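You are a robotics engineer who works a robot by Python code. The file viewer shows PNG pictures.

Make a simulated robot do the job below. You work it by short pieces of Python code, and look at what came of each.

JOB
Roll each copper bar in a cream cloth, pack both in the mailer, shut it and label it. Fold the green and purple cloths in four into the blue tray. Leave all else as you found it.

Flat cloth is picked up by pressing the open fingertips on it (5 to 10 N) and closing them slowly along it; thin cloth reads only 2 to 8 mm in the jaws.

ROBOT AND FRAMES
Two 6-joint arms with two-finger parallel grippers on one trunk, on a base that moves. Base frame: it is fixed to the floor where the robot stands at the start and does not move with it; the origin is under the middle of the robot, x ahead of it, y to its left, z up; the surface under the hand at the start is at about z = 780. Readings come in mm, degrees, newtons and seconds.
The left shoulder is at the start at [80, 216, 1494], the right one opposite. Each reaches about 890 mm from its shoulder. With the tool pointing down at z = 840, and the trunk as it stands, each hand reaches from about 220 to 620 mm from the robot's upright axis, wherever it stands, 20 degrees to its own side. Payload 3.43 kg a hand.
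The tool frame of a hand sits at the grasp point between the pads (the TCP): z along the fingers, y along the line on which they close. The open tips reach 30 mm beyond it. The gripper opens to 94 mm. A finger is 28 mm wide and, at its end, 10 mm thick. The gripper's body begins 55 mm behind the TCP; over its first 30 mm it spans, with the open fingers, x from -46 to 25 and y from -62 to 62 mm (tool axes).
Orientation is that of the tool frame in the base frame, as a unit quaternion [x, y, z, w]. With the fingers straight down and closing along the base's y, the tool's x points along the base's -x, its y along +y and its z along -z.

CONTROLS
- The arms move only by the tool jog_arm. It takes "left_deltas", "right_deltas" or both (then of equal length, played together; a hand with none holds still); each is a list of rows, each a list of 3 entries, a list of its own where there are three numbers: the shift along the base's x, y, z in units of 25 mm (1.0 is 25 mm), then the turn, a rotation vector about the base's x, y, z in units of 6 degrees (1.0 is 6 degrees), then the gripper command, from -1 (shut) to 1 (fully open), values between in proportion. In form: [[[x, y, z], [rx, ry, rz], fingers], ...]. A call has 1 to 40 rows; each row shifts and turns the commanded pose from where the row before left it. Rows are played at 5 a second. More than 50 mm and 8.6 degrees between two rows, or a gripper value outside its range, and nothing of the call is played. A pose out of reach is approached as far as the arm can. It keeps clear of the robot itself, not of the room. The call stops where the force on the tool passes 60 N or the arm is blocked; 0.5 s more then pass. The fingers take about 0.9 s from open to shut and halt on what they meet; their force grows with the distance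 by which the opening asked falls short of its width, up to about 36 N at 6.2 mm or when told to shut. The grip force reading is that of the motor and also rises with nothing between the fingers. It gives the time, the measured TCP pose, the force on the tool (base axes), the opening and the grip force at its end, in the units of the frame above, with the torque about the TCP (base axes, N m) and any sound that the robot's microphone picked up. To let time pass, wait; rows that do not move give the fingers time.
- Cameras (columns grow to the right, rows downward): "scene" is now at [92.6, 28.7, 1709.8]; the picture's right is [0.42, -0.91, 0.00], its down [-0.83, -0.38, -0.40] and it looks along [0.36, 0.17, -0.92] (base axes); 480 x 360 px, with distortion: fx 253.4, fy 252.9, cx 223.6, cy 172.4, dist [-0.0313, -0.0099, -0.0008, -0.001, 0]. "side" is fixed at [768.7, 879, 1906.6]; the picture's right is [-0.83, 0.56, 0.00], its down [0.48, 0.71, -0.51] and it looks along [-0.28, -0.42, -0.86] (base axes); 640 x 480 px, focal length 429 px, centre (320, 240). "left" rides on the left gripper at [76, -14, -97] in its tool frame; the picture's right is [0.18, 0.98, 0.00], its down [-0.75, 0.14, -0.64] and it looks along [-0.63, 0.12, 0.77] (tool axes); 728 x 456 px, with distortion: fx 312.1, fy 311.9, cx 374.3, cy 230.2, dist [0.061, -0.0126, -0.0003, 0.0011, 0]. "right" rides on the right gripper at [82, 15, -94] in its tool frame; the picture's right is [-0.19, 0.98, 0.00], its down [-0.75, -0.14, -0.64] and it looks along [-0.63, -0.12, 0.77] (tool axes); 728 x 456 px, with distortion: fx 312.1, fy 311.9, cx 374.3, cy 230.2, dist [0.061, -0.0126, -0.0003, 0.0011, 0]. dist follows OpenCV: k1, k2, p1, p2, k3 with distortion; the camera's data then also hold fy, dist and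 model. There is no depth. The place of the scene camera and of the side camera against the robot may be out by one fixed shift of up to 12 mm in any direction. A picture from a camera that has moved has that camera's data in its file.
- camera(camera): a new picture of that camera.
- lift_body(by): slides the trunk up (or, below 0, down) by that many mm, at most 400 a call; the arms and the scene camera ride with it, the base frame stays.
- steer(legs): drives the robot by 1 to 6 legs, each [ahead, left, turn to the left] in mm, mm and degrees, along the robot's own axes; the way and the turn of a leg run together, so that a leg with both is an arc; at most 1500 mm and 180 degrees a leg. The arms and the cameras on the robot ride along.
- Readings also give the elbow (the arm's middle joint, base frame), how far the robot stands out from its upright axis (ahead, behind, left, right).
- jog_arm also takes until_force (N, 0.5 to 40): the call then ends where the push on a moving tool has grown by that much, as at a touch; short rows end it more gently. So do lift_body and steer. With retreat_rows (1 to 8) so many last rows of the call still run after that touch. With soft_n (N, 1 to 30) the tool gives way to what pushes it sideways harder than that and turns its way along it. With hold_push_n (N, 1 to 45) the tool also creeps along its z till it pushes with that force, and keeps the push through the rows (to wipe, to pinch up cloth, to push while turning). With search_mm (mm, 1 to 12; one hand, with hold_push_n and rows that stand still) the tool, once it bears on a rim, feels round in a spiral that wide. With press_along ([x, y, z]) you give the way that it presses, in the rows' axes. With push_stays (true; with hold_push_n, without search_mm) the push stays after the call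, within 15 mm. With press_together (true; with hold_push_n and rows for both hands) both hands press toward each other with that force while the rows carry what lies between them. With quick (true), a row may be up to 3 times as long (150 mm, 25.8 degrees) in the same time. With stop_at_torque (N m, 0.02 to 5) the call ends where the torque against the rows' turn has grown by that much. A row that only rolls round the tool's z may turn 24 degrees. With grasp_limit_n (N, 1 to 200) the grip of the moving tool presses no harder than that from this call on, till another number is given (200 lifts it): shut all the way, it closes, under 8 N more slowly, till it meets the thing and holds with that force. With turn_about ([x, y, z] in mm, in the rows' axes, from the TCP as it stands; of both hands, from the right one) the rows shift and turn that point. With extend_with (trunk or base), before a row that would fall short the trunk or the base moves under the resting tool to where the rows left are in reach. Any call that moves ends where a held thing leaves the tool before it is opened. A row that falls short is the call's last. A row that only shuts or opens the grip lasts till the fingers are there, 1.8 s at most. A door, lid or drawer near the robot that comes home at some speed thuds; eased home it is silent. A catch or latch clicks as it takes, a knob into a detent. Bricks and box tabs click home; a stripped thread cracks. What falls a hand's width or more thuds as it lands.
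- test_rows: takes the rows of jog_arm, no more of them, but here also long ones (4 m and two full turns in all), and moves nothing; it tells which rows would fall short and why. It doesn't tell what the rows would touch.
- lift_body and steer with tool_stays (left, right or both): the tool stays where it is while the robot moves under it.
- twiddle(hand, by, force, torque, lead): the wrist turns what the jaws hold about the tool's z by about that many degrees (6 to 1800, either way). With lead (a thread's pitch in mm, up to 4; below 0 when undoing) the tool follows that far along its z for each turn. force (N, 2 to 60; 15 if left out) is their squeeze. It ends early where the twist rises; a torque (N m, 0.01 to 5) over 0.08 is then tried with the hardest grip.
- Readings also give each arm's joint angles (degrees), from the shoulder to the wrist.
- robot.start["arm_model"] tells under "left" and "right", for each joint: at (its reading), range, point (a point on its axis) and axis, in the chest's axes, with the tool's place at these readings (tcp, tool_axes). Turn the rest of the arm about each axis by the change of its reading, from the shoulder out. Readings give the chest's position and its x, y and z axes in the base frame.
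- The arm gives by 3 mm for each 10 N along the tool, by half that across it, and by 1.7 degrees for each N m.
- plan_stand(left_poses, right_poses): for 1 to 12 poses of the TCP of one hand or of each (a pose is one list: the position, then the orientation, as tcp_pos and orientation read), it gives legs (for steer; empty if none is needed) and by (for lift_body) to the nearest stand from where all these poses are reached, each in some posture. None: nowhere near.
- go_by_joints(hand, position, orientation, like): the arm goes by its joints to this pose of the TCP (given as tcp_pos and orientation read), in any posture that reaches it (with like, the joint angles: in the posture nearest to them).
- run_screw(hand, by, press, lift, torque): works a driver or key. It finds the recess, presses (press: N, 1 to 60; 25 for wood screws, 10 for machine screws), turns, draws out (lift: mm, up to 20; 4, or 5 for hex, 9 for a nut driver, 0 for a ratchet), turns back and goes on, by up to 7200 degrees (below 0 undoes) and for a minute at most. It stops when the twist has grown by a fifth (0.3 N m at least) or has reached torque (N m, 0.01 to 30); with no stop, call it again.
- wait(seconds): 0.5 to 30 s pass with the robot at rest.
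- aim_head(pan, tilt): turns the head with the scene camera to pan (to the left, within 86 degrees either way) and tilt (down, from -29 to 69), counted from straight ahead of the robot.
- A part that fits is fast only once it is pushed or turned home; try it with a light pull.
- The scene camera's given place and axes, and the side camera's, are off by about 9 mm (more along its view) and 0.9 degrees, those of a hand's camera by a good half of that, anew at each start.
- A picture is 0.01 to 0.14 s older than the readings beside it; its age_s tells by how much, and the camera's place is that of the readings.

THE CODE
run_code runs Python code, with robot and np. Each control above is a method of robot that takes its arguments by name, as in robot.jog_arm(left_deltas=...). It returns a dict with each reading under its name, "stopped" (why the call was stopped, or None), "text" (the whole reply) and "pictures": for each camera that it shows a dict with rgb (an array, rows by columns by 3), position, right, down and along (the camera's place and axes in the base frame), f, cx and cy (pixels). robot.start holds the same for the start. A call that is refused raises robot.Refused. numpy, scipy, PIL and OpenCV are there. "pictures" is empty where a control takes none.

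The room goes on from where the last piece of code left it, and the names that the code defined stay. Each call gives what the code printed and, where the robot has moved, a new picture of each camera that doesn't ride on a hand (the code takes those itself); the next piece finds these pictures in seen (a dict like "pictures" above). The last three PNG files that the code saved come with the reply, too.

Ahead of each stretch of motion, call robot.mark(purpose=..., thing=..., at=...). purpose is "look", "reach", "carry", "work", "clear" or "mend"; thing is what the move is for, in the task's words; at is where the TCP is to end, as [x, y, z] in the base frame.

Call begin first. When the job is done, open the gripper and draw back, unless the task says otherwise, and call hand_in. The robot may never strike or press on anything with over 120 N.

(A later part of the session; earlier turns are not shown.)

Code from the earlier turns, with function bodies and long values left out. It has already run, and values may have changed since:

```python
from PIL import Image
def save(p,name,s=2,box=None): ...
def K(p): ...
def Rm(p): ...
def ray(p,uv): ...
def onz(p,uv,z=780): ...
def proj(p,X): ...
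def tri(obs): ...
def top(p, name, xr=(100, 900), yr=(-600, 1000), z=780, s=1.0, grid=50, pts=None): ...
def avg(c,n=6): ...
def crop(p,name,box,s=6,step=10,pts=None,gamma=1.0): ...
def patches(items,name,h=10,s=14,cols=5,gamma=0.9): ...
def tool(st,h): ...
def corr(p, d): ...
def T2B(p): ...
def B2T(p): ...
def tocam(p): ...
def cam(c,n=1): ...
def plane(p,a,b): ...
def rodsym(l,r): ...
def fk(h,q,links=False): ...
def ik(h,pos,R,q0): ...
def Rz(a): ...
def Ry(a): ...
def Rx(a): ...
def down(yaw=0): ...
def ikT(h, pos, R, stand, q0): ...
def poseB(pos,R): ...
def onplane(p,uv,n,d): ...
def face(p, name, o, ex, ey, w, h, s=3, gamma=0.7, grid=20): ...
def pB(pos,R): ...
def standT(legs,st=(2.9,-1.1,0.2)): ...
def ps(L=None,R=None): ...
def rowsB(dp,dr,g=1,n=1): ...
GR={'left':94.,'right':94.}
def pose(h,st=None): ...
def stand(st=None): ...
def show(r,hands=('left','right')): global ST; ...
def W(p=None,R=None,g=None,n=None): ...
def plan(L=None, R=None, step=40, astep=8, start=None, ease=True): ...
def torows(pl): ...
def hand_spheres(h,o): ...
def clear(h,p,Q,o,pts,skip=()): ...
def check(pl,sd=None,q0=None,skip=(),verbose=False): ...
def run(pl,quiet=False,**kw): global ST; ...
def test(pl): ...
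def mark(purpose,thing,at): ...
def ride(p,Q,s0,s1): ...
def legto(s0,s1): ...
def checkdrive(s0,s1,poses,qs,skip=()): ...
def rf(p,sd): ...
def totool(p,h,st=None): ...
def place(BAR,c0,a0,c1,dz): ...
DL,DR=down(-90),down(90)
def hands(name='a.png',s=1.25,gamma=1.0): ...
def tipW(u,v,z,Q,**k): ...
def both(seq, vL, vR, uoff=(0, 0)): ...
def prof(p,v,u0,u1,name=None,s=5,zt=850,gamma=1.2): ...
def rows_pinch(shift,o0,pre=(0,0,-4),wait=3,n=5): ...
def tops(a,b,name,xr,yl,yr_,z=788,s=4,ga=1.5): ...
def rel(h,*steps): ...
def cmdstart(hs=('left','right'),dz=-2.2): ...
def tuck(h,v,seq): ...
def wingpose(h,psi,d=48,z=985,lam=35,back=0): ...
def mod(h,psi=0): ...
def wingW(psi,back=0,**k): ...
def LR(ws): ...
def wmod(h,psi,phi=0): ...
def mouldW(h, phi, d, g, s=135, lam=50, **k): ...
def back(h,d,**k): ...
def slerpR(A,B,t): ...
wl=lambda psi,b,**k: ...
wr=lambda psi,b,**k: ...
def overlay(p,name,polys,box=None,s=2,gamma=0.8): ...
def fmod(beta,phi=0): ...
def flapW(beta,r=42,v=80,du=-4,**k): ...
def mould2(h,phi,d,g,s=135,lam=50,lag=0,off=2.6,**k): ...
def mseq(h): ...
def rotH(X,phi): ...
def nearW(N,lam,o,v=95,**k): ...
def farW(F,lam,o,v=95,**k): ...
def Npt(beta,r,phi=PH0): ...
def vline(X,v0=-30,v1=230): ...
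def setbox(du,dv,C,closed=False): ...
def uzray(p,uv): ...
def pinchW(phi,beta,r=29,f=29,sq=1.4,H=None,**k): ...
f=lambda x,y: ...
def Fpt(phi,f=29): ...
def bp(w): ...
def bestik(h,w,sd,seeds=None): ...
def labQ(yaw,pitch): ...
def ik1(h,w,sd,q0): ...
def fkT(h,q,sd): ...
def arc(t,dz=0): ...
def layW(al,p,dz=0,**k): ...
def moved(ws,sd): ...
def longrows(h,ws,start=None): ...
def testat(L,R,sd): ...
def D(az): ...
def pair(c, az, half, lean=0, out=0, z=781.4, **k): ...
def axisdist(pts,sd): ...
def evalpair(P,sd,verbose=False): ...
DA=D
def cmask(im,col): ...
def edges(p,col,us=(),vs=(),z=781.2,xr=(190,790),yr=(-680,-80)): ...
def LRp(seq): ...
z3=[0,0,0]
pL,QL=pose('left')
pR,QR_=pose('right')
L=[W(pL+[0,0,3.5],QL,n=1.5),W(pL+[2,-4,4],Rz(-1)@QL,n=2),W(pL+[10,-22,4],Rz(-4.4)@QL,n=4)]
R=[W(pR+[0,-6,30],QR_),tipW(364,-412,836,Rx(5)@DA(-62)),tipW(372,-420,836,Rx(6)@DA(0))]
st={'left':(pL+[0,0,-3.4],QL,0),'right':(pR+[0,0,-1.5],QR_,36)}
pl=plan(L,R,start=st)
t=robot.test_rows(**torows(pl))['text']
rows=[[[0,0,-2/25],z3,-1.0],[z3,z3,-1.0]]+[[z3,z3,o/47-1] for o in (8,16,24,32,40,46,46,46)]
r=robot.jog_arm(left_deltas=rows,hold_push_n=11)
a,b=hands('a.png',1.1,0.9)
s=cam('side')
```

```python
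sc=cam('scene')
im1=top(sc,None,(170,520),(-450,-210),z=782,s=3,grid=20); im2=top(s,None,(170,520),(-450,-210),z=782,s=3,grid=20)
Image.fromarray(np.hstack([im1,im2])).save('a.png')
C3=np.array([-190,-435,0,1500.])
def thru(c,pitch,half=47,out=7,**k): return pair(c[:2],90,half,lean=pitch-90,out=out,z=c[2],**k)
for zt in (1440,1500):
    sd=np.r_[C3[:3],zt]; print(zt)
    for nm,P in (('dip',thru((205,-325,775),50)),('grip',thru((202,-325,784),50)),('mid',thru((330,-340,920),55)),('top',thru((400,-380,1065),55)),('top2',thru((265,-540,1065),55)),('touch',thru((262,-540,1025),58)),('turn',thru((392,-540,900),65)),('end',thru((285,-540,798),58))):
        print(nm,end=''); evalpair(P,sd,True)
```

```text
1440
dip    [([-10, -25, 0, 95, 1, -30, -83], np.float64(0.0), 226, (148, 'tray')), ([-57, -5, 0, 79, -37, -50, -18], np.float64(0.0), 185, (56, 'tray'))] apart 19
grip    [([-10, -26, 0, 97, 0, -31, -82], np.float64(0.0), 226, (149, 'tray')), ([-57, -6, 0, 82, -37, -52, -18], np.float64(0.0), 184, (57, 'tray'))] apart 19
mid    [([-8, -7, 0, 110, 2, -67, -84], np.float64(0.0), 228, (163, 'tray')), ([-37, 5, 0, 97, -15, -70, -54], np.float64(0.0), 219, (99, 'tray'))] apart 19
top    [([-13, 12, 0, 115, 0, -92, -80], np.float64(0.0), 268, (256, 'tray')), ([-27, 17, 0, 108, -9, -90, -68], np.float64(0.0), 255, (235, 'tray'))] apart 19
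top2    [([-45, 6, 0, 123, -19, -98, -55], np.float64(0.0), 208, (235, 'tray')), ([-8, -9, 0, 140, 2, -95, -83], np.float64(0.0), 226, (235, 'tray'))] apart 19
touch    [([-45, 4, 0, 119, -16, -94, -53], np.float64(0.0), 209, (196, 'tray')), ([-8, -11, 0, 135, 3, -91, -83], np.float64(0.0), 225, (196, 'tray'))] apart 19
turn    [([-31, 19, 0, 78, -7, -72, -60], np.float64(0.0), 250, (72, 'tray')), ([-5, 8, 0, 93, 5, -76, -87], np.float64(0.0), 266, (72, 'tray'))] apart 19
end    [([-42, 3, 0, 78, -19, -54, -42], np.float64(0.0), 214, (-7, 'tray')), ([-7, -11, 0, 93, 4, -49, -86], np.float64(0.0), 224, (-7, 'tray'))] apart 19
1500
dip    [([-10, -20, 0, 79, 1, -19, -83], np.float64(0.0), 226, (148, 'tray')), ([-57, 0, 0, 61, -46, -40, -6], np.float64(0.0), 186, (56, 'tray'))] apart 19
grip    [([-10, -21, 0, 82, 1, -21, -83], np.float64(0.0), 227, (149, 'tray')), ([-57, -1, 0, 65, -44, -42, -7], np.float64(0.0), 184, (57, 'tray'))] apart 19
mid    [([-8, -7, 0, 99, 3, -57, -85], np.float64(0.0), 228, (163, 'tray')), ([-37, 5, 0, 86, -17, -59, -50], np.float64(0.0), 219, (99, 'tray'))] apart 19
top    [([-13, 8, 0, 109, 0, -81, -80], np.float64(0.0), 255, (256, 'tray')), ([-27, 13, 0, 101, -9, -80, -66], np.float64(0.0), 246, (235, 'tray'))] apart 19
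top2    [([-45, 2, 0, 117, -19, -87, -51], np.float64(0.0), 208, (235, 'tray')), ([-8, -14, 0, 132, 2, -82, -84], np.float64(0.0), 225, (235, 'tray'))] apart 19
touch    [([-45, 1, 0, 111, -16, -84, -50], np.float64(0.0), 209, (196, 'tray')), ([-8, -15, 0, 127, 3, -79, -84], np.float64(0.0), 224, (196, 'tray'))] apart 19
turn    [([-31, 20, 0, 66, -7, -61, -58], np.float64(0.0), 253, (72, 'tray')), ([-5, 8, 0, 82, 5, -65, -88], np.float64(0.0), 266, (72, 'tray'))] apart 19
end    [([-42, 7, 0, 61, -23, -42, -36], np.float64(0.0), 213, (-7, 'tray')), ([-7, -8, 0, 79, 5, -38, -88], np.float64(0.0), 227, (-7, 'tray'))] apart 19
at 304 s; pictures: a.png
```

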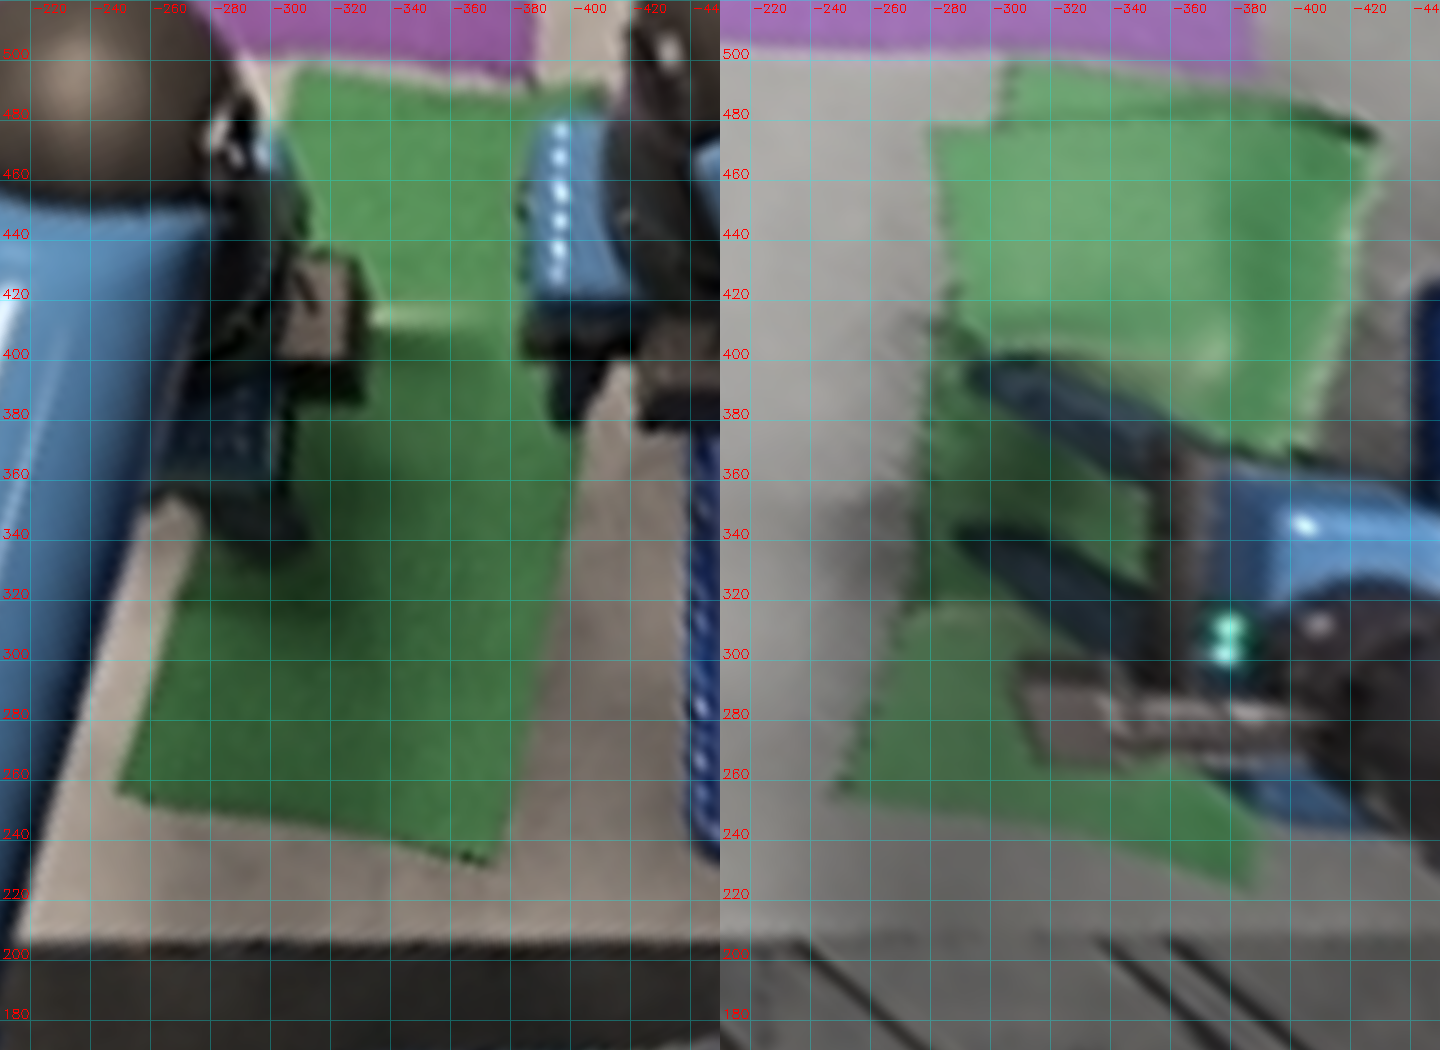

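```python
import inspect
print(stand(),pose('left'),pose('right'),GR)
```

```text
[ -23.26 -403.18    0.46 1437.8 ] (array([ 368.59, -299.06,  813.9 ]), array([[ 0.07,  1.  , -0.  ],
       [ 0.99, -0.07, -0.11],
       [-0.11,  0.  , -0.99]])) (array([ 371.15, -423.85,  863.7 ]), array([[ 1.  , -0.  ,  0.  ],
       [-0.  , -1.  ,  0.09],
       [ 0.  , -0.09, -1.  ]])) {'left': 46, 'right': 36.0}
at 304 s; pictures: none, as the robot has not moved
```

```python
print(DL,DR,DA(0))
s=cam('side'); sc=cam('scene')
top(s,'side_top.png',(150,850),(-720,-50),782,1.4,50)
crop(sc,'scene.png',(0,0,480,360),2)
a,b=hands('hands.png',1,1.0)
```

```text
[[-0.  1.  0.]
 [ 1.  0.  0.]
 [ 0.  0. -1.]] [[-0. -1.  0.]
 [-1.  0.  0.]
 [ 0.  0. -1.]] [[ 1.  0.  0.]
 [ 0. -1.  0.]
 [ 0.  0. -1.]]
at 304 s; pictures: side_top.png, scene.png, hands.png
```

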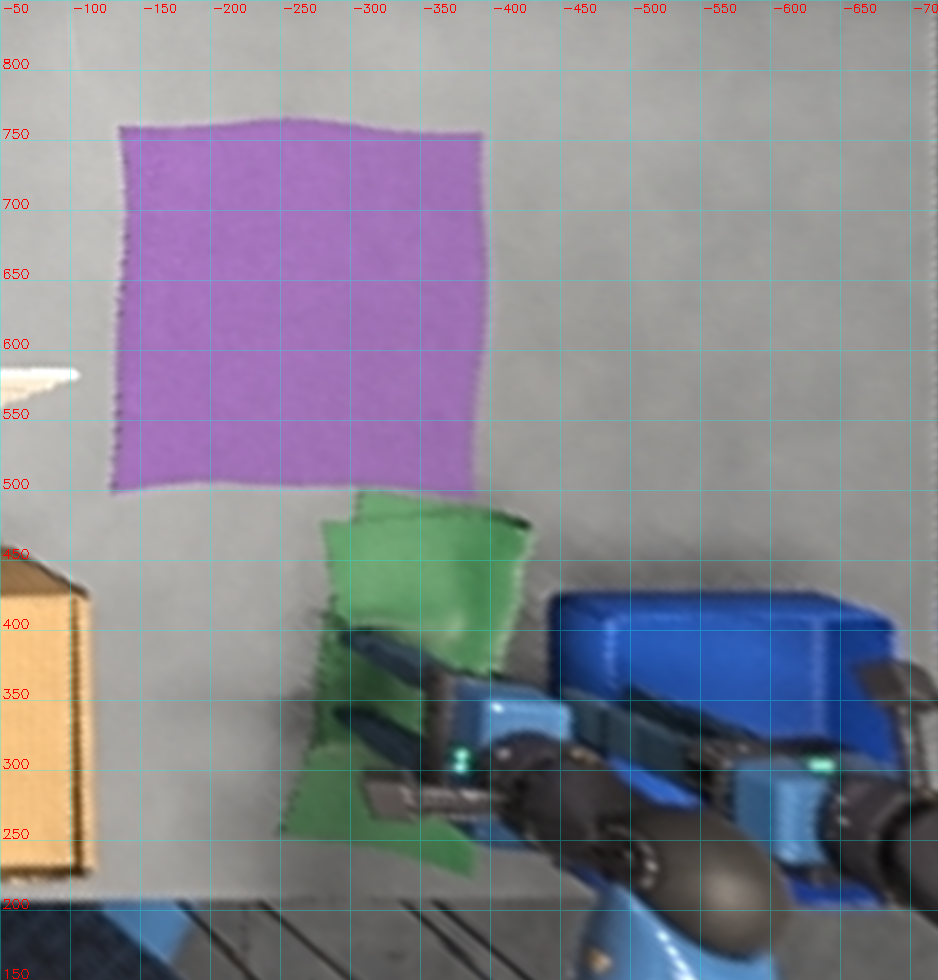

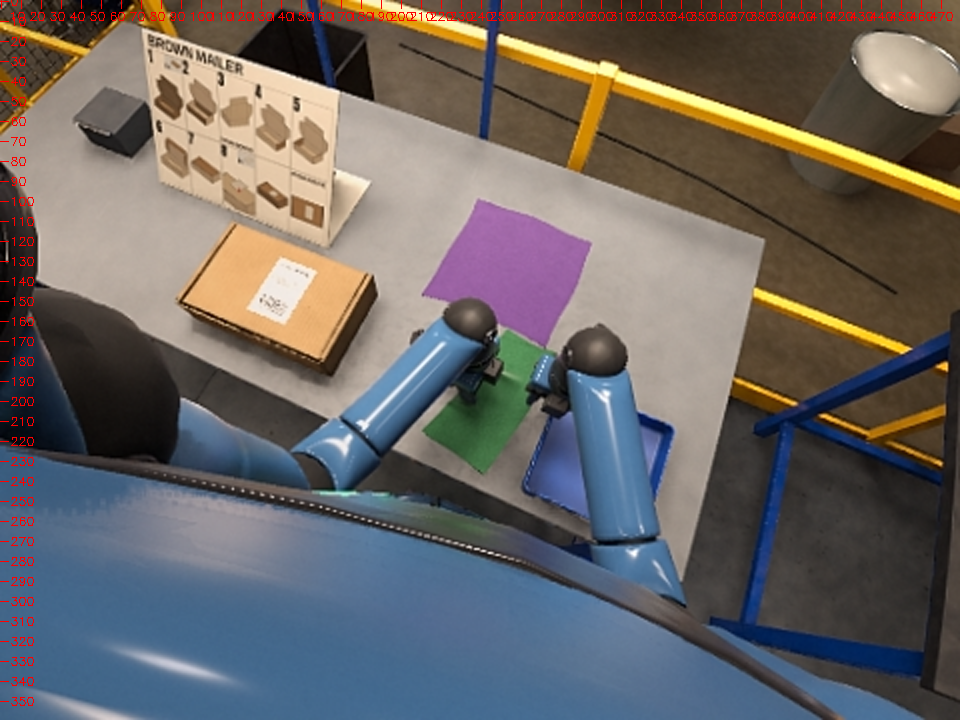

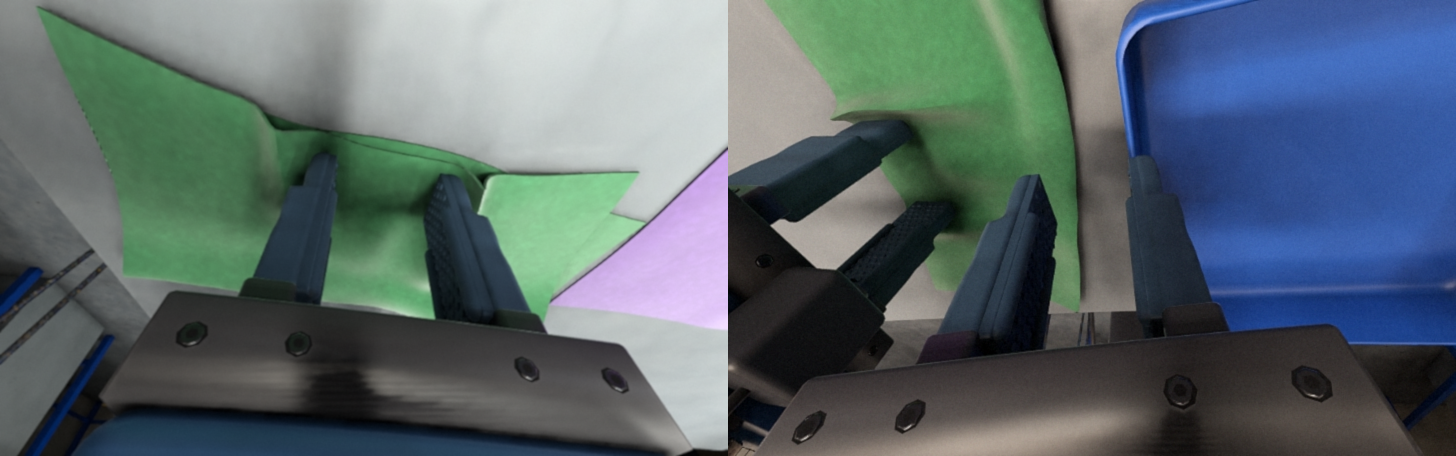

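```python
Q0=Rz(-11)@DL
L=[W(pose('left')[0]+[-4,0,16]),tipW(335,-310,806,slerpR(pose('left')[1],Q0,.6),g=30),tipW(297,-319,801,Q0,g=18),tipW(292,-320,787,Q0,g=18)]
pl=plan(L,None,step=22,start=cmdstart(('left',),-2))
check(pl,skip=('label',))
mark('reach','green cloth',L[-1]['p'])
r=run(pl)
a,b=hands('hands.png',1,1.0)
s=cam('side'); top(s,'side_top.png',(150,550),(-520,-180),782,2.5,20)
print(pose('left'))
```

```text
rows 7 clear {'left': (85, 'table', 'hand', 0), 'right': (10, 'tray', 'finger', 0)} ik err {'left': 0, 'right': 0} jump {'left': 4, 'right': 0} hands apart (18, 6) q end {'left': [-30.0, -13.0, 0.0, 100.0, 0.0, -87.0, -72.0]}
t=306.3 stopped=None stand=[ -23.  -402.9    0.5 1437.8]
 left: p=[ 291.1 -319.6  815.4] z=[-0. -0. -1.] x=[ 0.19  0.98 -0.  ] F=[ 0.7 -4.6  4.4] T=[0.53 0.06 0.  ] open=22.7 grip=0.0
 left joints allow a turn about the tool's z of: [100.0, -240.0]
(array([ 291.07, -319.6 ,  815.4 ]), array([[ 0.19,  0.98, -0.  ],
       [ 0.98, -0.19, -0.  ],
       [-0.  , -0.  , -1.  ]]))
at 306 s; pictures: scene, side, hands.png, side_top.png
```

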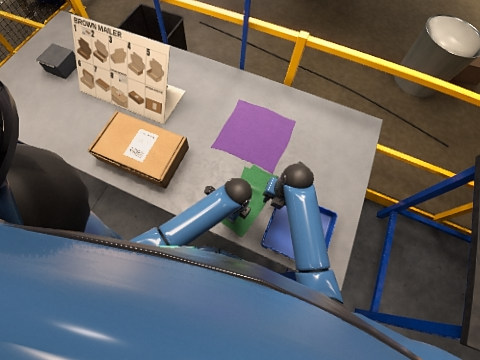

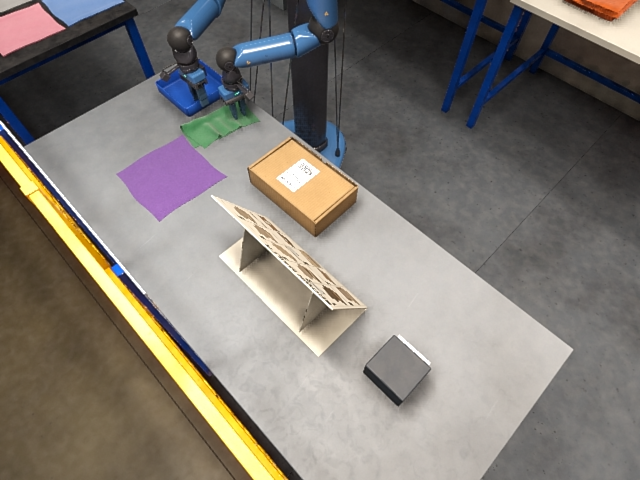

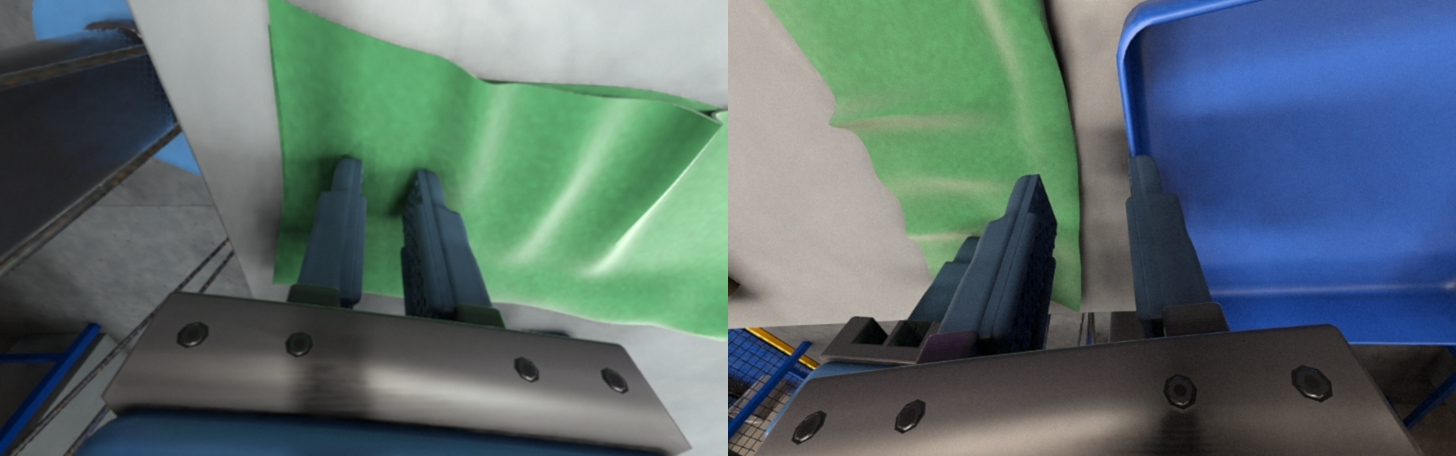

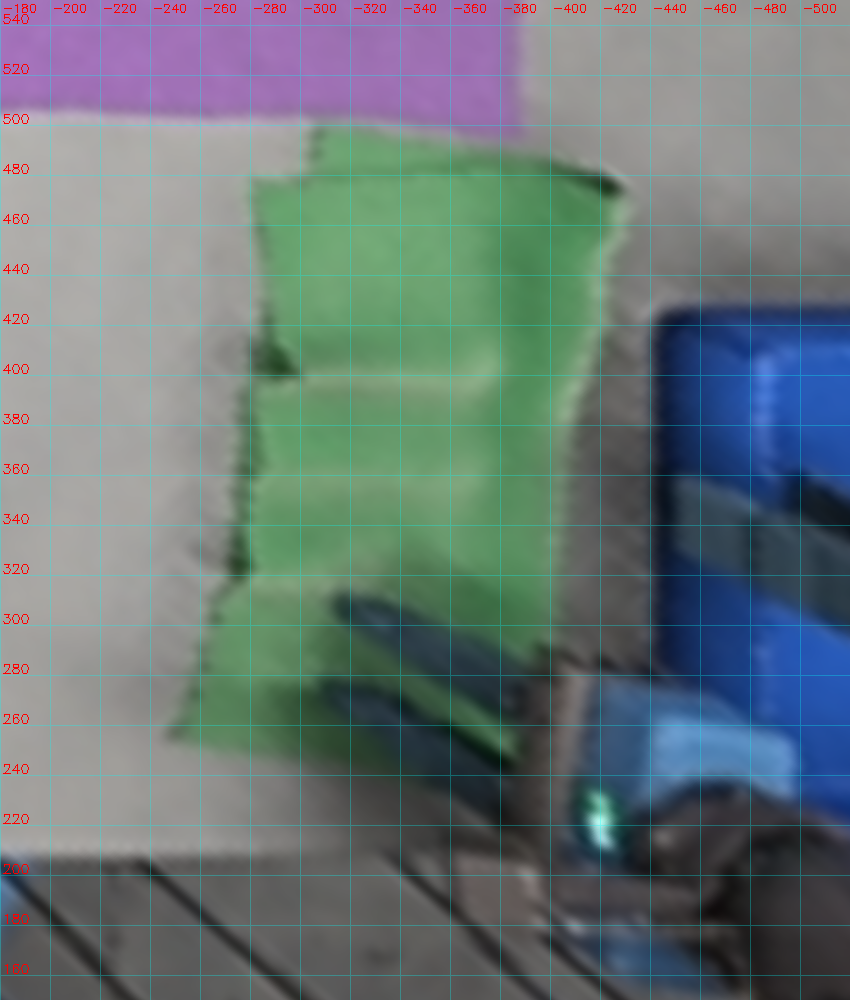

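```python
a=cam('left')
top(a,'lt.png',(170,440),(-420,-220),782.5,4,20)
for uv in [(272,30),(279,140),(282,200),(275,282)]: print(onz(a,uv,782.5).round(1))
for uv in [(150,45),(215,205),(248,285)]: print(onz(a,uv,780.2).round(1))
```

```text
[ 253.1 -257.3  782.5]
[ 247.1 -295.5  782.5]
[ 242.2 -325.7  782.5]
[ 226.  -385.5  782.5]
[ 209.2 -262.4  780.2]
[ 207.8 -330.2  780.2]
[ 207.7 -390.8  780.2]
at 306 s; pictures: lt.png
```

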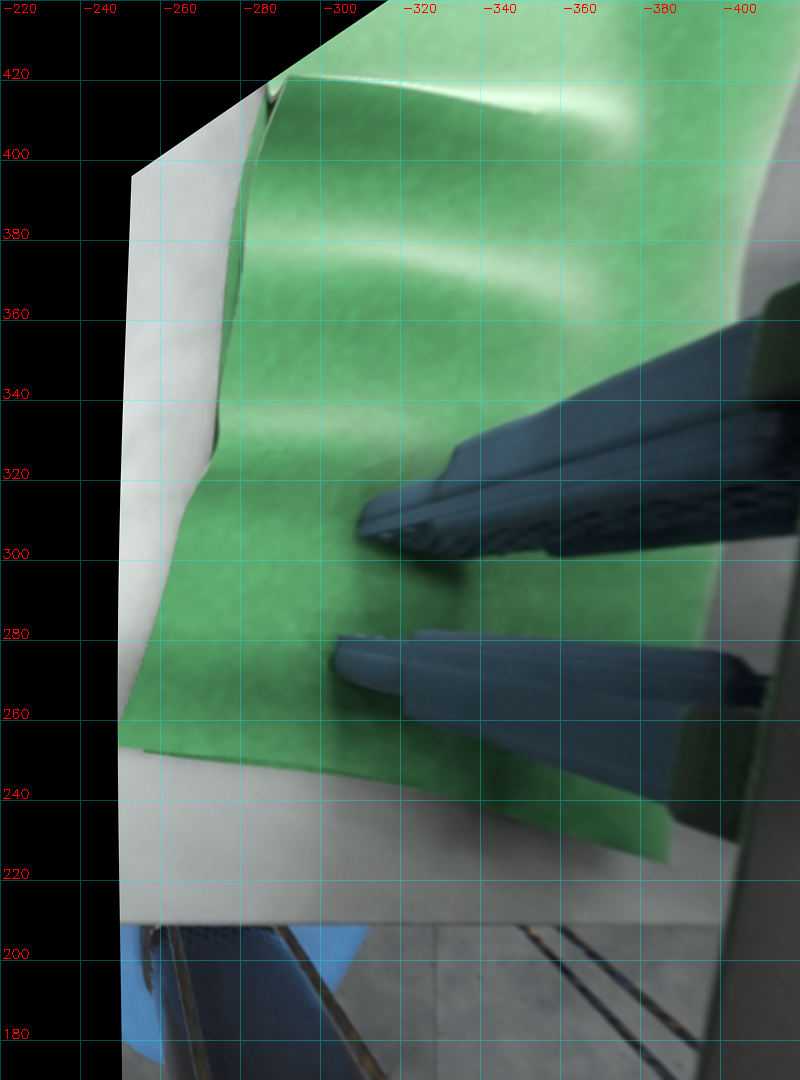

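```python
p,Q=pose('left')
g=18/47-1
rows=[[(T2B([0,0,-3.5])/25).tolist(),z3,g]]+[[z3,z3,g]]*2
w=np.array([.4,.8,1,1,1,1,1,.8,.4]); w=w/w.sum()
d=np.array([230-p[0],-323-p[1],0])
for k in w: rows.append([(T2B(d*k)/25).tolist(),[0,0,11.5*k/6],g])
mark('work','green cloth',[230,-323,812])
r=robot.jog_arm(left_deltas=rows,hold_push_n=9.5); show(r); GR['left']=18
a,b=hands('hands.png',1,1.0)
top(a,'lt.png',(150,400),(-420,-220),782.5,4,20)
s=cam('side'); top(s,'side_top.png',(150,550),(-520,-180),782,2.5,20)
```

```text
t=309.0 stopped=None stand=[ -23.  -403.     0.5 1437.8]
 left: p=[ 231.8 -323.1  812.3] z=[ 0.   -0.01 -1.  ] x=[-0.01  1.   -0.01] F=[ 3.9 -4.5 10.6] T=[0.61 0.33 0.05] open=17.6 grip=0.0
 right: p=[ 371.3 -423.7  863.8] z=[ 0.    0.09 -1.  ] x=[ 1. -0.  0.] F=[ 1.6  1.4 -2.2] T=[-0.18  0.2  -0.28] open=35.6 grip=0.1
 left joints allow a turn about the tool's z of: [120.0, -220.0]
at 309 s; pictures: scene, side, hands.png, lt.png, side_top.png
```

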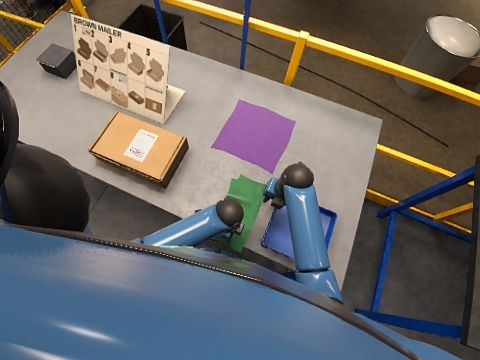

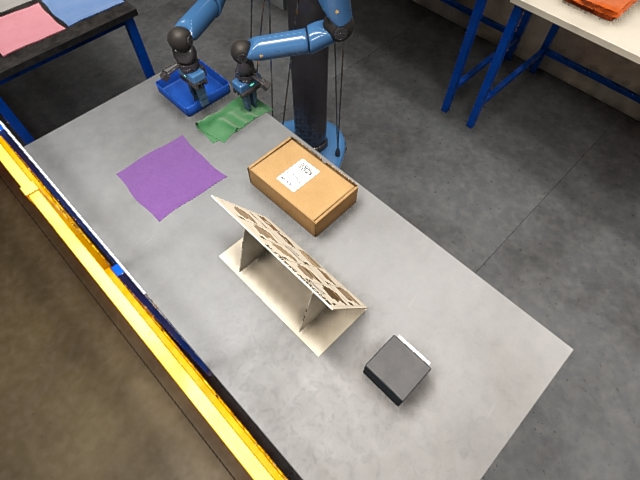

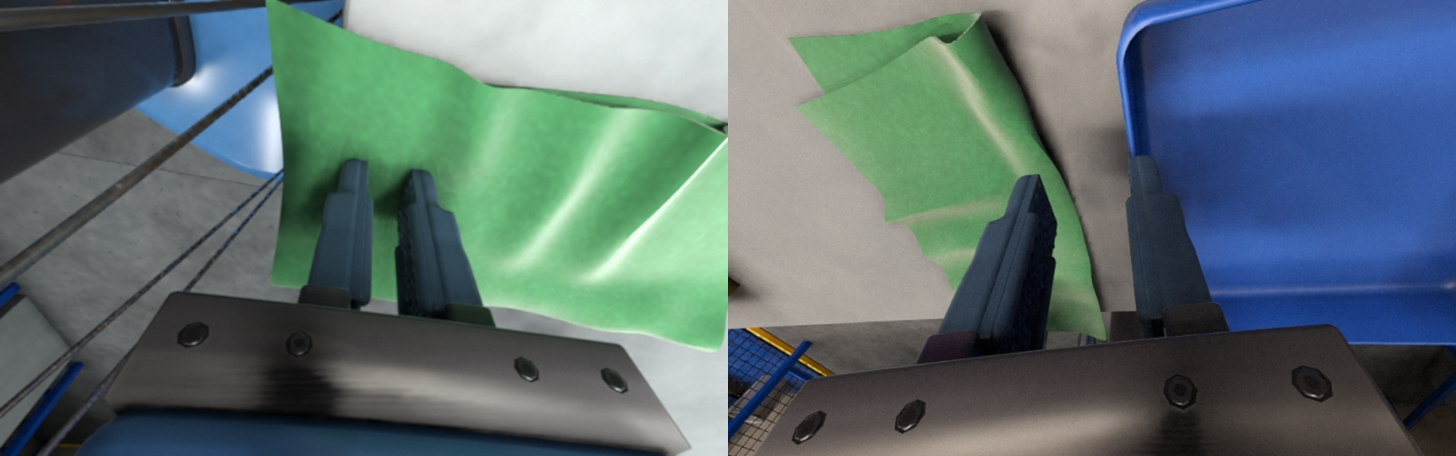

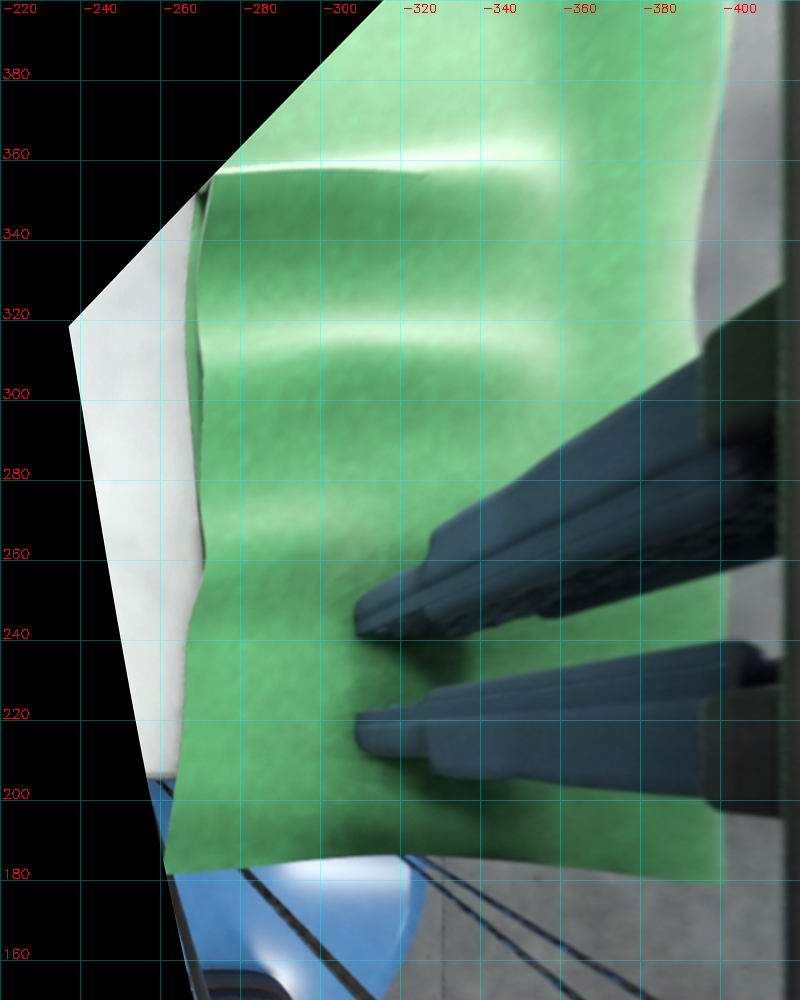

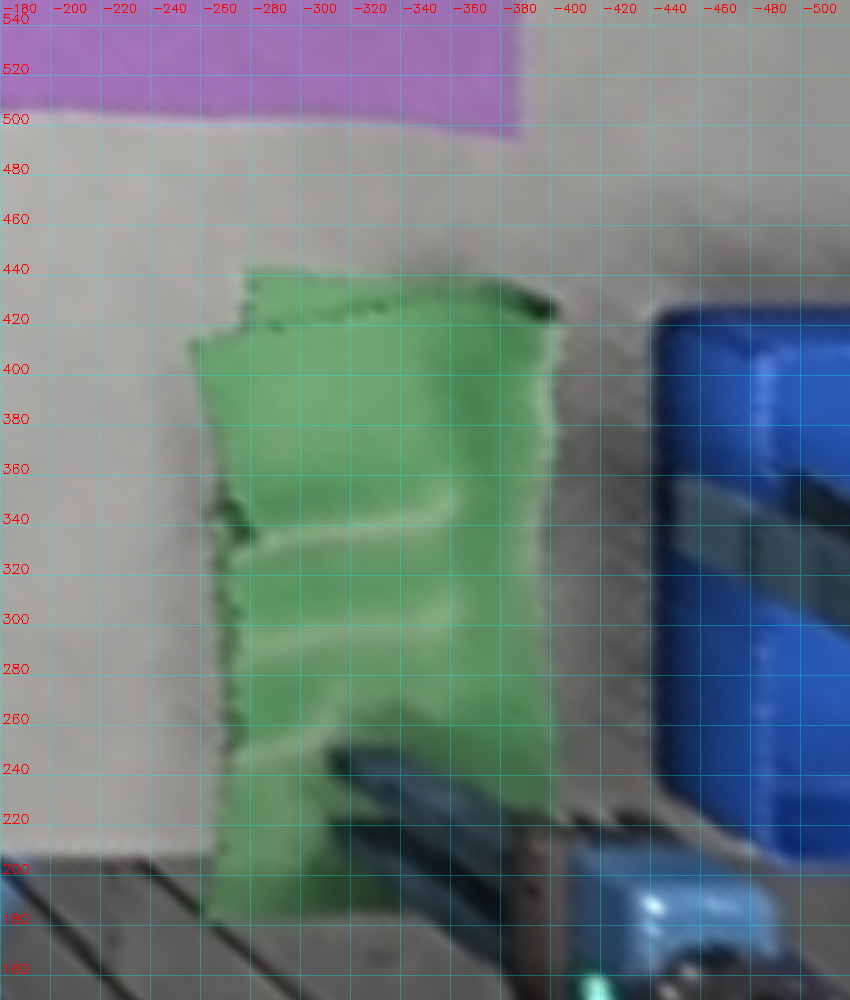

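```python
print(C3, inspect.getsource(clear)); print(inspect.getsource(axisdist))
VC=-327
def low(u,z,pitch,o,v=VC,half=47,out=7,**k):
    # pair of hands placed by the inner tip corner of the lower finger
    s_,c_=np.sin(np.radians(pitch)),np.cos(np.radians(pitch))
    return pair((u+o/2*s_,v),90,half,lean=pitch-90,out=out,z=z+o/2*c_,g=o,**k)
seqA=[low(172,800,50,48),low(176,758,50,48),low(199,757,50,48),low(202,781,50,40),low(202,783,50,2)]
seqB=[thru((230,-327,900),52),thru((290,-360,1050),55),thru((262,-540,1065),55),thru((262,-540,1025),55),thru((392,-540,900),58),thru((285,-540,798),58)]
for sd in (C3,(-210,-435,0,1438)):
    print(sd)
    for P in seqA+seqB: evalpair(P,sd,True)
    L,R=LRp(seqA+seqB); testat(L,R,sd)
```

```text
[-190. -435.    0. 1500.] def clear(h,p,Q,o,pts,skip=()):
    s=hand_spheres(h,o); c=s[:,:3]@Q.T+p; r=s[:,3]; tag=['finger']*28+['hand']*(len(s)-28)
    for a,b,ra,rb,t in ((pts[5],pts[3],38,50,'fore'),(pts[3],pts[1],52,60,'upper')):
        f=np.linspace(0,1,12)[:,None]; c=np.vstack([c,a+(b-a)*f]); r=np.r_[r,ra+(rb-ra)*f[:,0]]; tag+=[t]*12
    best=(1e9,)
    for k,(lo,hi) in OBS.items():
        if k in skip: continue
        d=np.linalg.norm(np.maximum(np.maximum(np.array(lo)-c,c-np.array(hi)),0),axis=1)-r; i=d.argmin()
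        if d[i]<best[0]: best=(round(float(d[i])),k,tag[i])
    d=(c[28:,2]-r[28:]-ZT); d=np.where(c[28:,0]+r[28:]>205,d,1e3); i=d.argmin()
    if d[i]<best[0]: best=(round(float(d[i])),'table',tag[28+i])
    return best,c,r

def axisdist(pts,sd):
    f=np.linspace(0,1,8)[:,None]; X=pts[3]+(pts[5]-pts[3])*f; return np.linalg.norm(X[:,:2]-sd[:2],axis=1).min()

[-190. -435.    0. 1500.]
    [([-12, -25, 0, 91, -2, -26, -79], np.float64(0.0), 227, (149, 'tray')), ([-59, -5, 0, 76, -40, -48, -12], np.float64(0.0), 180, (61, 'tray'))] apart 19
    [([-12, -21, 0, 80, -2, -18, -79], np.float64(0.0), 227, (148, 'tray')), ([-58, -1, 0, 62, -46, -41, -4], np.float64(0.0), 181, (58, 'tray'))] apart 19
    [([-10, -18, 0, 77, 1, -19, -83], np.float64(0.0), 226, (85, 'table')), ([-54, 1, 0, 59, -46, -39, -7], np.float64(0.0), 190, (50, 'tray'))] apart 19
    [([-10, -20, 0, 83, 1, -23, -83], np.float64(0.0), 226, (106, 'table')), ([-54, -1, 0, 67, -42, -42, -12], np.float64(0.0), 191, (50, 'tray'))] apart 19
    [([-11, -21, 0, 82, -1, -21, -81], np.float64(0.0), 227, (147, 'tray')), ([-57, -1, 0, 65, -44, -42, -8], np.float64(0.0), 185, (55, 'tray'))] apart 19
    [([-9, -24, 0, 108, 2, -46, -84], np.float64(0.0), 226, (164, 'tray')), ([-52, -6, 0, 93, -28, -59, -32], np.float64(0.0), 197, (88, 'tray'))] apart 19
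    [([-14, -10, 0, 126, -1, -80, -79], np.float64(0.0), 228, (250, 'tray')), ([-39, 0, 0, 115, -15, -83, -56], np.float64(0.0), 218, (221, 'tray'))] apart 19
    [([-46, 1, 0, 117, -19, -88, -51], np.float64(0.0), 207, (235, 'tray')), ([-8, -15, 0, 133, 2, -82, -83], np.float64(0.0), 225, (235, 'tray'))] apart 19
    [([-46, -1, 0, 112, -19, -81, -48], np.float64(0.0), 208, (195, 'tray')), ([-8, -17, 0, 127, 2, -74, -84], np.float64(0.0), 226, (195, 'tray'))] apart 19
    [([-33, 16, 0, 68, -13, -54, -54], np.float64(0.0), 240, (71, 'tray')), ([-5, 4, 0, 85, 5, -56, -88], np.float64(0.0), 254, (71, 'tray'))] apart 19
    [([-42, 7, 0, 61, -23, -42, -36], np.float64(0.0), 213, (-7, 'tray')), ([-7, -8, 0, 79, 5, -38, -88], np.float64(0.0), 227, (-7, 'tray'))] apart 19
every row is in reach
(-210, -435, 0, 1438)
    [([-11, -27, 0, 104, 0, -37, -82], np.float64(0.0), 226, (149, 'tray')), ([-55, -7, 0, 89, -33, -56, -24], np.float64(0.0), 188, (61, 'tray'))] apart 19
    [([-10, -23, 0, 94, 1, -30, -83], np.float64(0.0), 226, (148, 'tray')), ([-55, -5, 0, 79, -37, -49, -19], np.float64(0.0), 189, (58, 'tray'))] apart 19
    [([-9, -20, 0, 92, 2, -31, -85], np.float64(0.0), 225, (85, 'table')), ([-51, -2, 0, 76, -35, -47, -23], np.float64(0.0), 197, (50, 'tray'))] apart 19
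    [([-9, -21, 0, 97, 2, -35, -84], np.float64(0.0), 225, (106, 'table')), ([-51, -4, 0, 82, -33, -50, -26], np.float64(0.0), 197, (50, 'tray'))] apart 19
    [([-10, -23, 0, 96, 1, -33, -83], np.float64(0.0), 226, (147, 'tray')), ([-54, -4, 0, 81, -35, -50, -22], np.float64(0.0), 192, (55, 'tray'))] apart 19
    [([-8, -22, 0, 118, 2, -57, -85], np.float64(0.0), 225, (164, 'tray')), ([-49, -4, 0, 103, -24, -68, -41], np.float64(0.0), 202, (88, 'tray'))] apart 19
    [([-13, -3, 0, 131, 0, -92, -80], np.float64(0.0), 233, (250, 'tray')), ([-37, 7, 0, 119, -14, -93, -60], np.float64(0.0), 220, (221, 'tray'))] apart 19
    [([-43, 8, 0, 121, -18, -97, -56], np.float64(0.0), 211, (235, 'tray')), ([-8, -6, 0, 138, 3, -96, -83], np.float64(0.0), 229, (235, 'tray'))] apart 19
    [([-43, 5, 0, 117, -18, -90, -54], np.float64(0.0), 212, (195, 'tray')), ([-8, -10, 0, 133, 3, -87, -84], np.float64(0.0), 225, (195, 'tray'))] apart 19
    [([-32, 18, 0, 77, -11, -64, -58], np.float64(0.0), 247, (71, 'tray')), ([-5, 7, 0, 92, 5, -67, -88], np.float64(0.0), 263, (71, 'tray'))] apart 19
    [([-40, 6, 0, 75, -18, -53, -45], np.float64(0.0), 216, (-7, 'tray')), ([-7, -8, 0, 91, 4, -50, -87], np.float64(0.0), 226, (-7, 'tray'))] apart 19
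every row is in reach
at 309 s; pictures: scene, side
```

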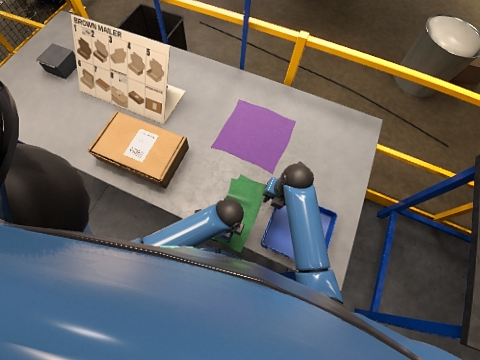

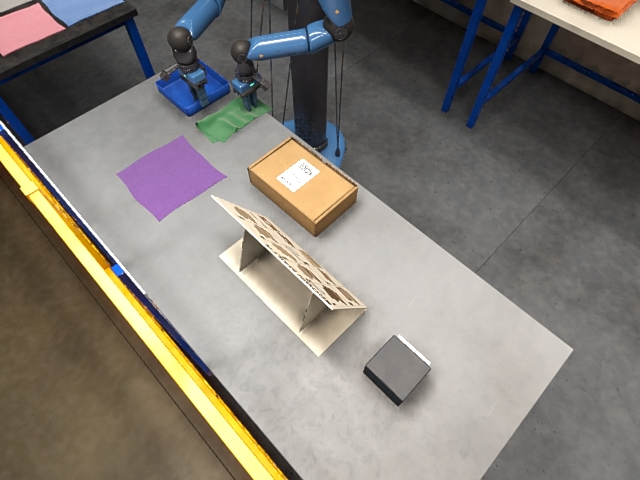

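```python
C3=np.array([-205,-432,0,1438.])
pL,QL=pose('left'); pR,QR=pose('right')
L=[W(pL+[0,0,14]),W(pL+[-12,10,42],Ry(-14)@Rx(-3)@DL,g=34)]
R=[W(pR+[0,0,8]),W(pR+[-4,-3,18],Rz(-22)@QR,g=44)]
st=cmdstart(('left',),-1.5); st['right']=(pR,QR,GR['right'])
pl=plan(L,R,step=25,start=st); q=check(pl,skip=('label',))
mark('clear','green cloth',L[-1]['p'])
r=run(pl)
leg=legto(stand(),C3); print(leg)
mark('reach','green cloth',pose('left')[0])
r=robot.steer(legs=[leg],tool_stays='left'); show(r)
a,b=hands('hands.png',1,1.0)
```

```text
rows 6 clear {'left': (83, 'table', 'hand', 0), 'right': (10, 'tray', 'finger', 0)} ik err {'left': 0, 'right': 0} jump {'left': 4, 'right': 6} hands apart (66, 1) q end {'left': [-46.0, -30.0, 0.0, 117.0, -8.0, -75.0, -44.0], 'right': [-30.0, -1.0, 0.0, 100.0, 3.0, -94.0, -128.0]}
t=311.1 stopped=None stand=[ -22.9 -402.8    0.5 1437.8]
 left: p=[ 218.  -313.1  853.7] z=[ 0.24 -0.05 -0.97] x=[ 0.01  1.   -0.04] F=[ 0.2 -5.9  5. ] T=[0.83 0.15 0.05] open=36.8 grip=0.0
 right: p=[ 367.6 -426.9  882. ] z=[ 0.04  0.09 -1.  ] x=[ 0.93 -0.37  0.  ] F=[ 1.6  2.4 -1.3] T=[-0.34  0.18 -0.3 ] open=43.5 grip=0.0
 left joints allow a turn about the tool's z of: [130.0, -210.0]
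 right joints allow a turn about the tool's z of: [300.0, -40.0]
[-182.2268415198882, -28.409417207850513, -0.4683559875252943]
t=315.4 stopped=None stand=[-206.9 -432.1    0.1 1437.8]
 left: p=[ 215.7 -312.2  853.4] z=[ 0.24 -0.05 -0.97] x=[ 0.01  1.   -0.05] F=[-0.7 -6.5  4.8] T=[0.72 0.04 0.19] open=33.7 grip=0.0
 right: p=[ 183.3 -458.7  881.8] z=[ 0.04  0.09 -1.  ] x=[ 0.93 -0.38  0.  ] F=[ 0.9  2.  -1.8] T=[-0.31  0.07 -0.18] open=43.5 grip=0.1
at 315 s; pictures: scene, side, hands.png
```

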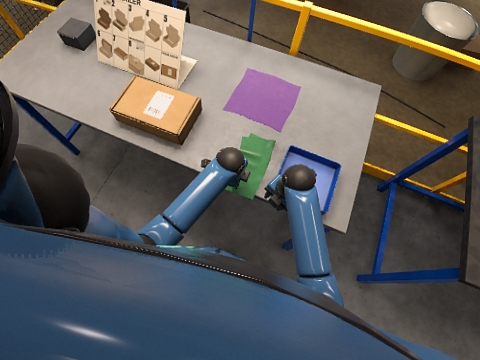

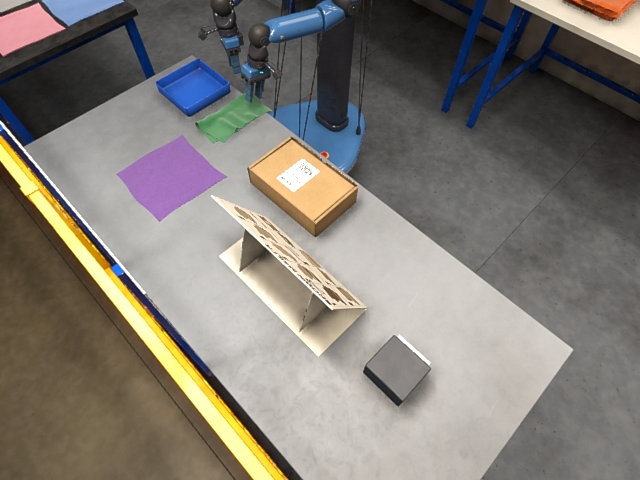

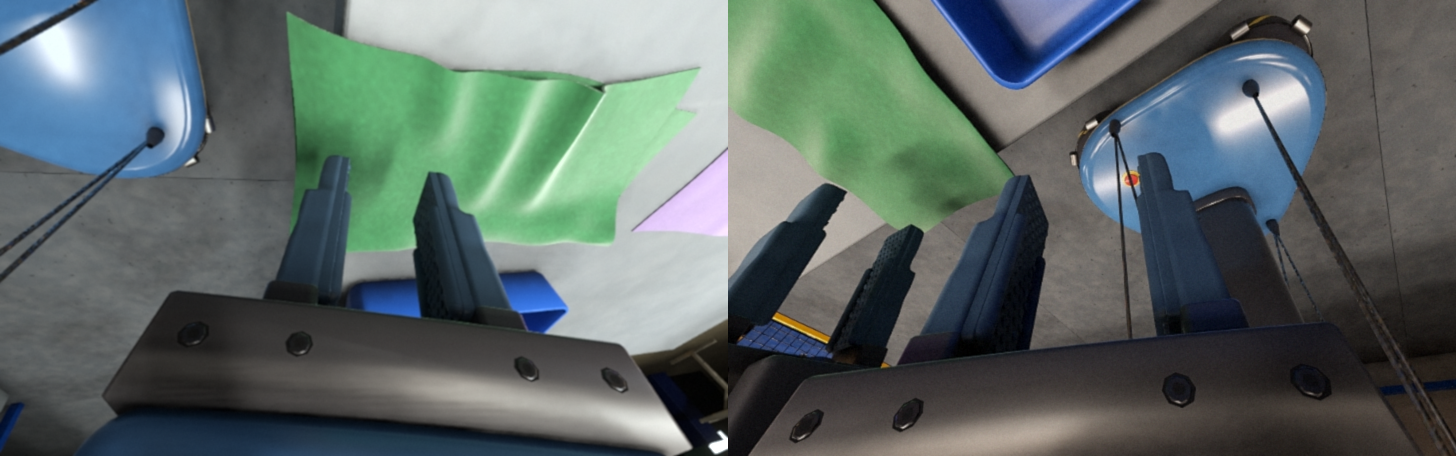

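```python
P1=low(160,815,52,54); P2=low(170,765,50,54)
P1['right']['p']=P1['right']['p']+[0,-22,0]
P1['left']['p']=P1['left']['p']+[0,2,0]
L,R=LRp([P1,P2])
pl=plan(L,R,step=30); q=check(pl,skip=('label',)); test(pl)
```

```text
rows 13 clear {'left': (111, 'tray', 'finger', 0), 'right': (43, 'tray', 'finger', 0)} ik err {'left': 0, 'right': 0} jump {'left': 6, 'right': 14} hands apart (19, 13) q end {'left': [-12.0, -25.0, 0.0, 97.0, -1.0, -32.0, -80.0], 'right': [-56.0, -6.0, 0.0, 82.0, -36.0, -51.0, -20.0]}
every row is in reach
at 315 s; pictures: scene, side
```

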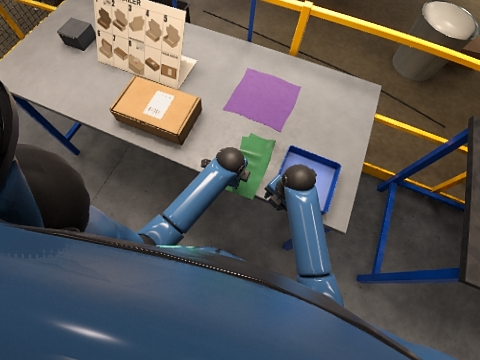

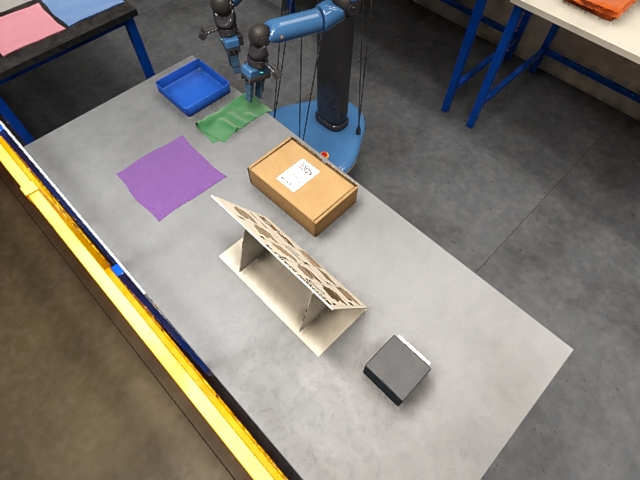

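```python
mark('reach','green cloth',P2['left']['p'])
r=run(pl)
a,b=hands('hands.png',1.25,0.9)
print(pose('left'),pose('right'))
```

```text
t=318.5 stopped=None stand=[-207.6 -432.5    0.1 1437.8]
 left: p=[ 171.1 -276.6  805.9] z=[ 0.64 -0.12 -0.76] x=[ 0.08  0.99 -0.09] F=[-1.1 -7.4  2.2] T=[0.76 0.04 0.62] open=53.8 grip=0.0
 right: p=[ 170.8 -377.8  805.1] z=[ 0.63  0.12 -0.76] x=[ 0.08 -0.99 -0.09] F=[1.1 0.7 0.2] T=[-0.03  0.12 -0.26] open=53.6 grip=0.0
 left joints allow a turn about the tool's z of: [90.0, -250.0]
 right joints allow a turn about the tool's z of: [190.0, -150.0]
(array([ 171.11, -276.56,  805.9 ]), array([[ 0.08,  0.76,  0.64],
       [ 0.99,  0.  , -0.12],
       [-0.09,  0.64, -0.76]])) (array([ 170.83, -377.8 ,  805.1 ]), array([[ 0.08, -0.77,  0.63],
       [-0.99,  0.  ,  0.12],
       [-0.09, -0.64, -0.76]]))
at 318 s; pictures: scene, side, hands.png
```

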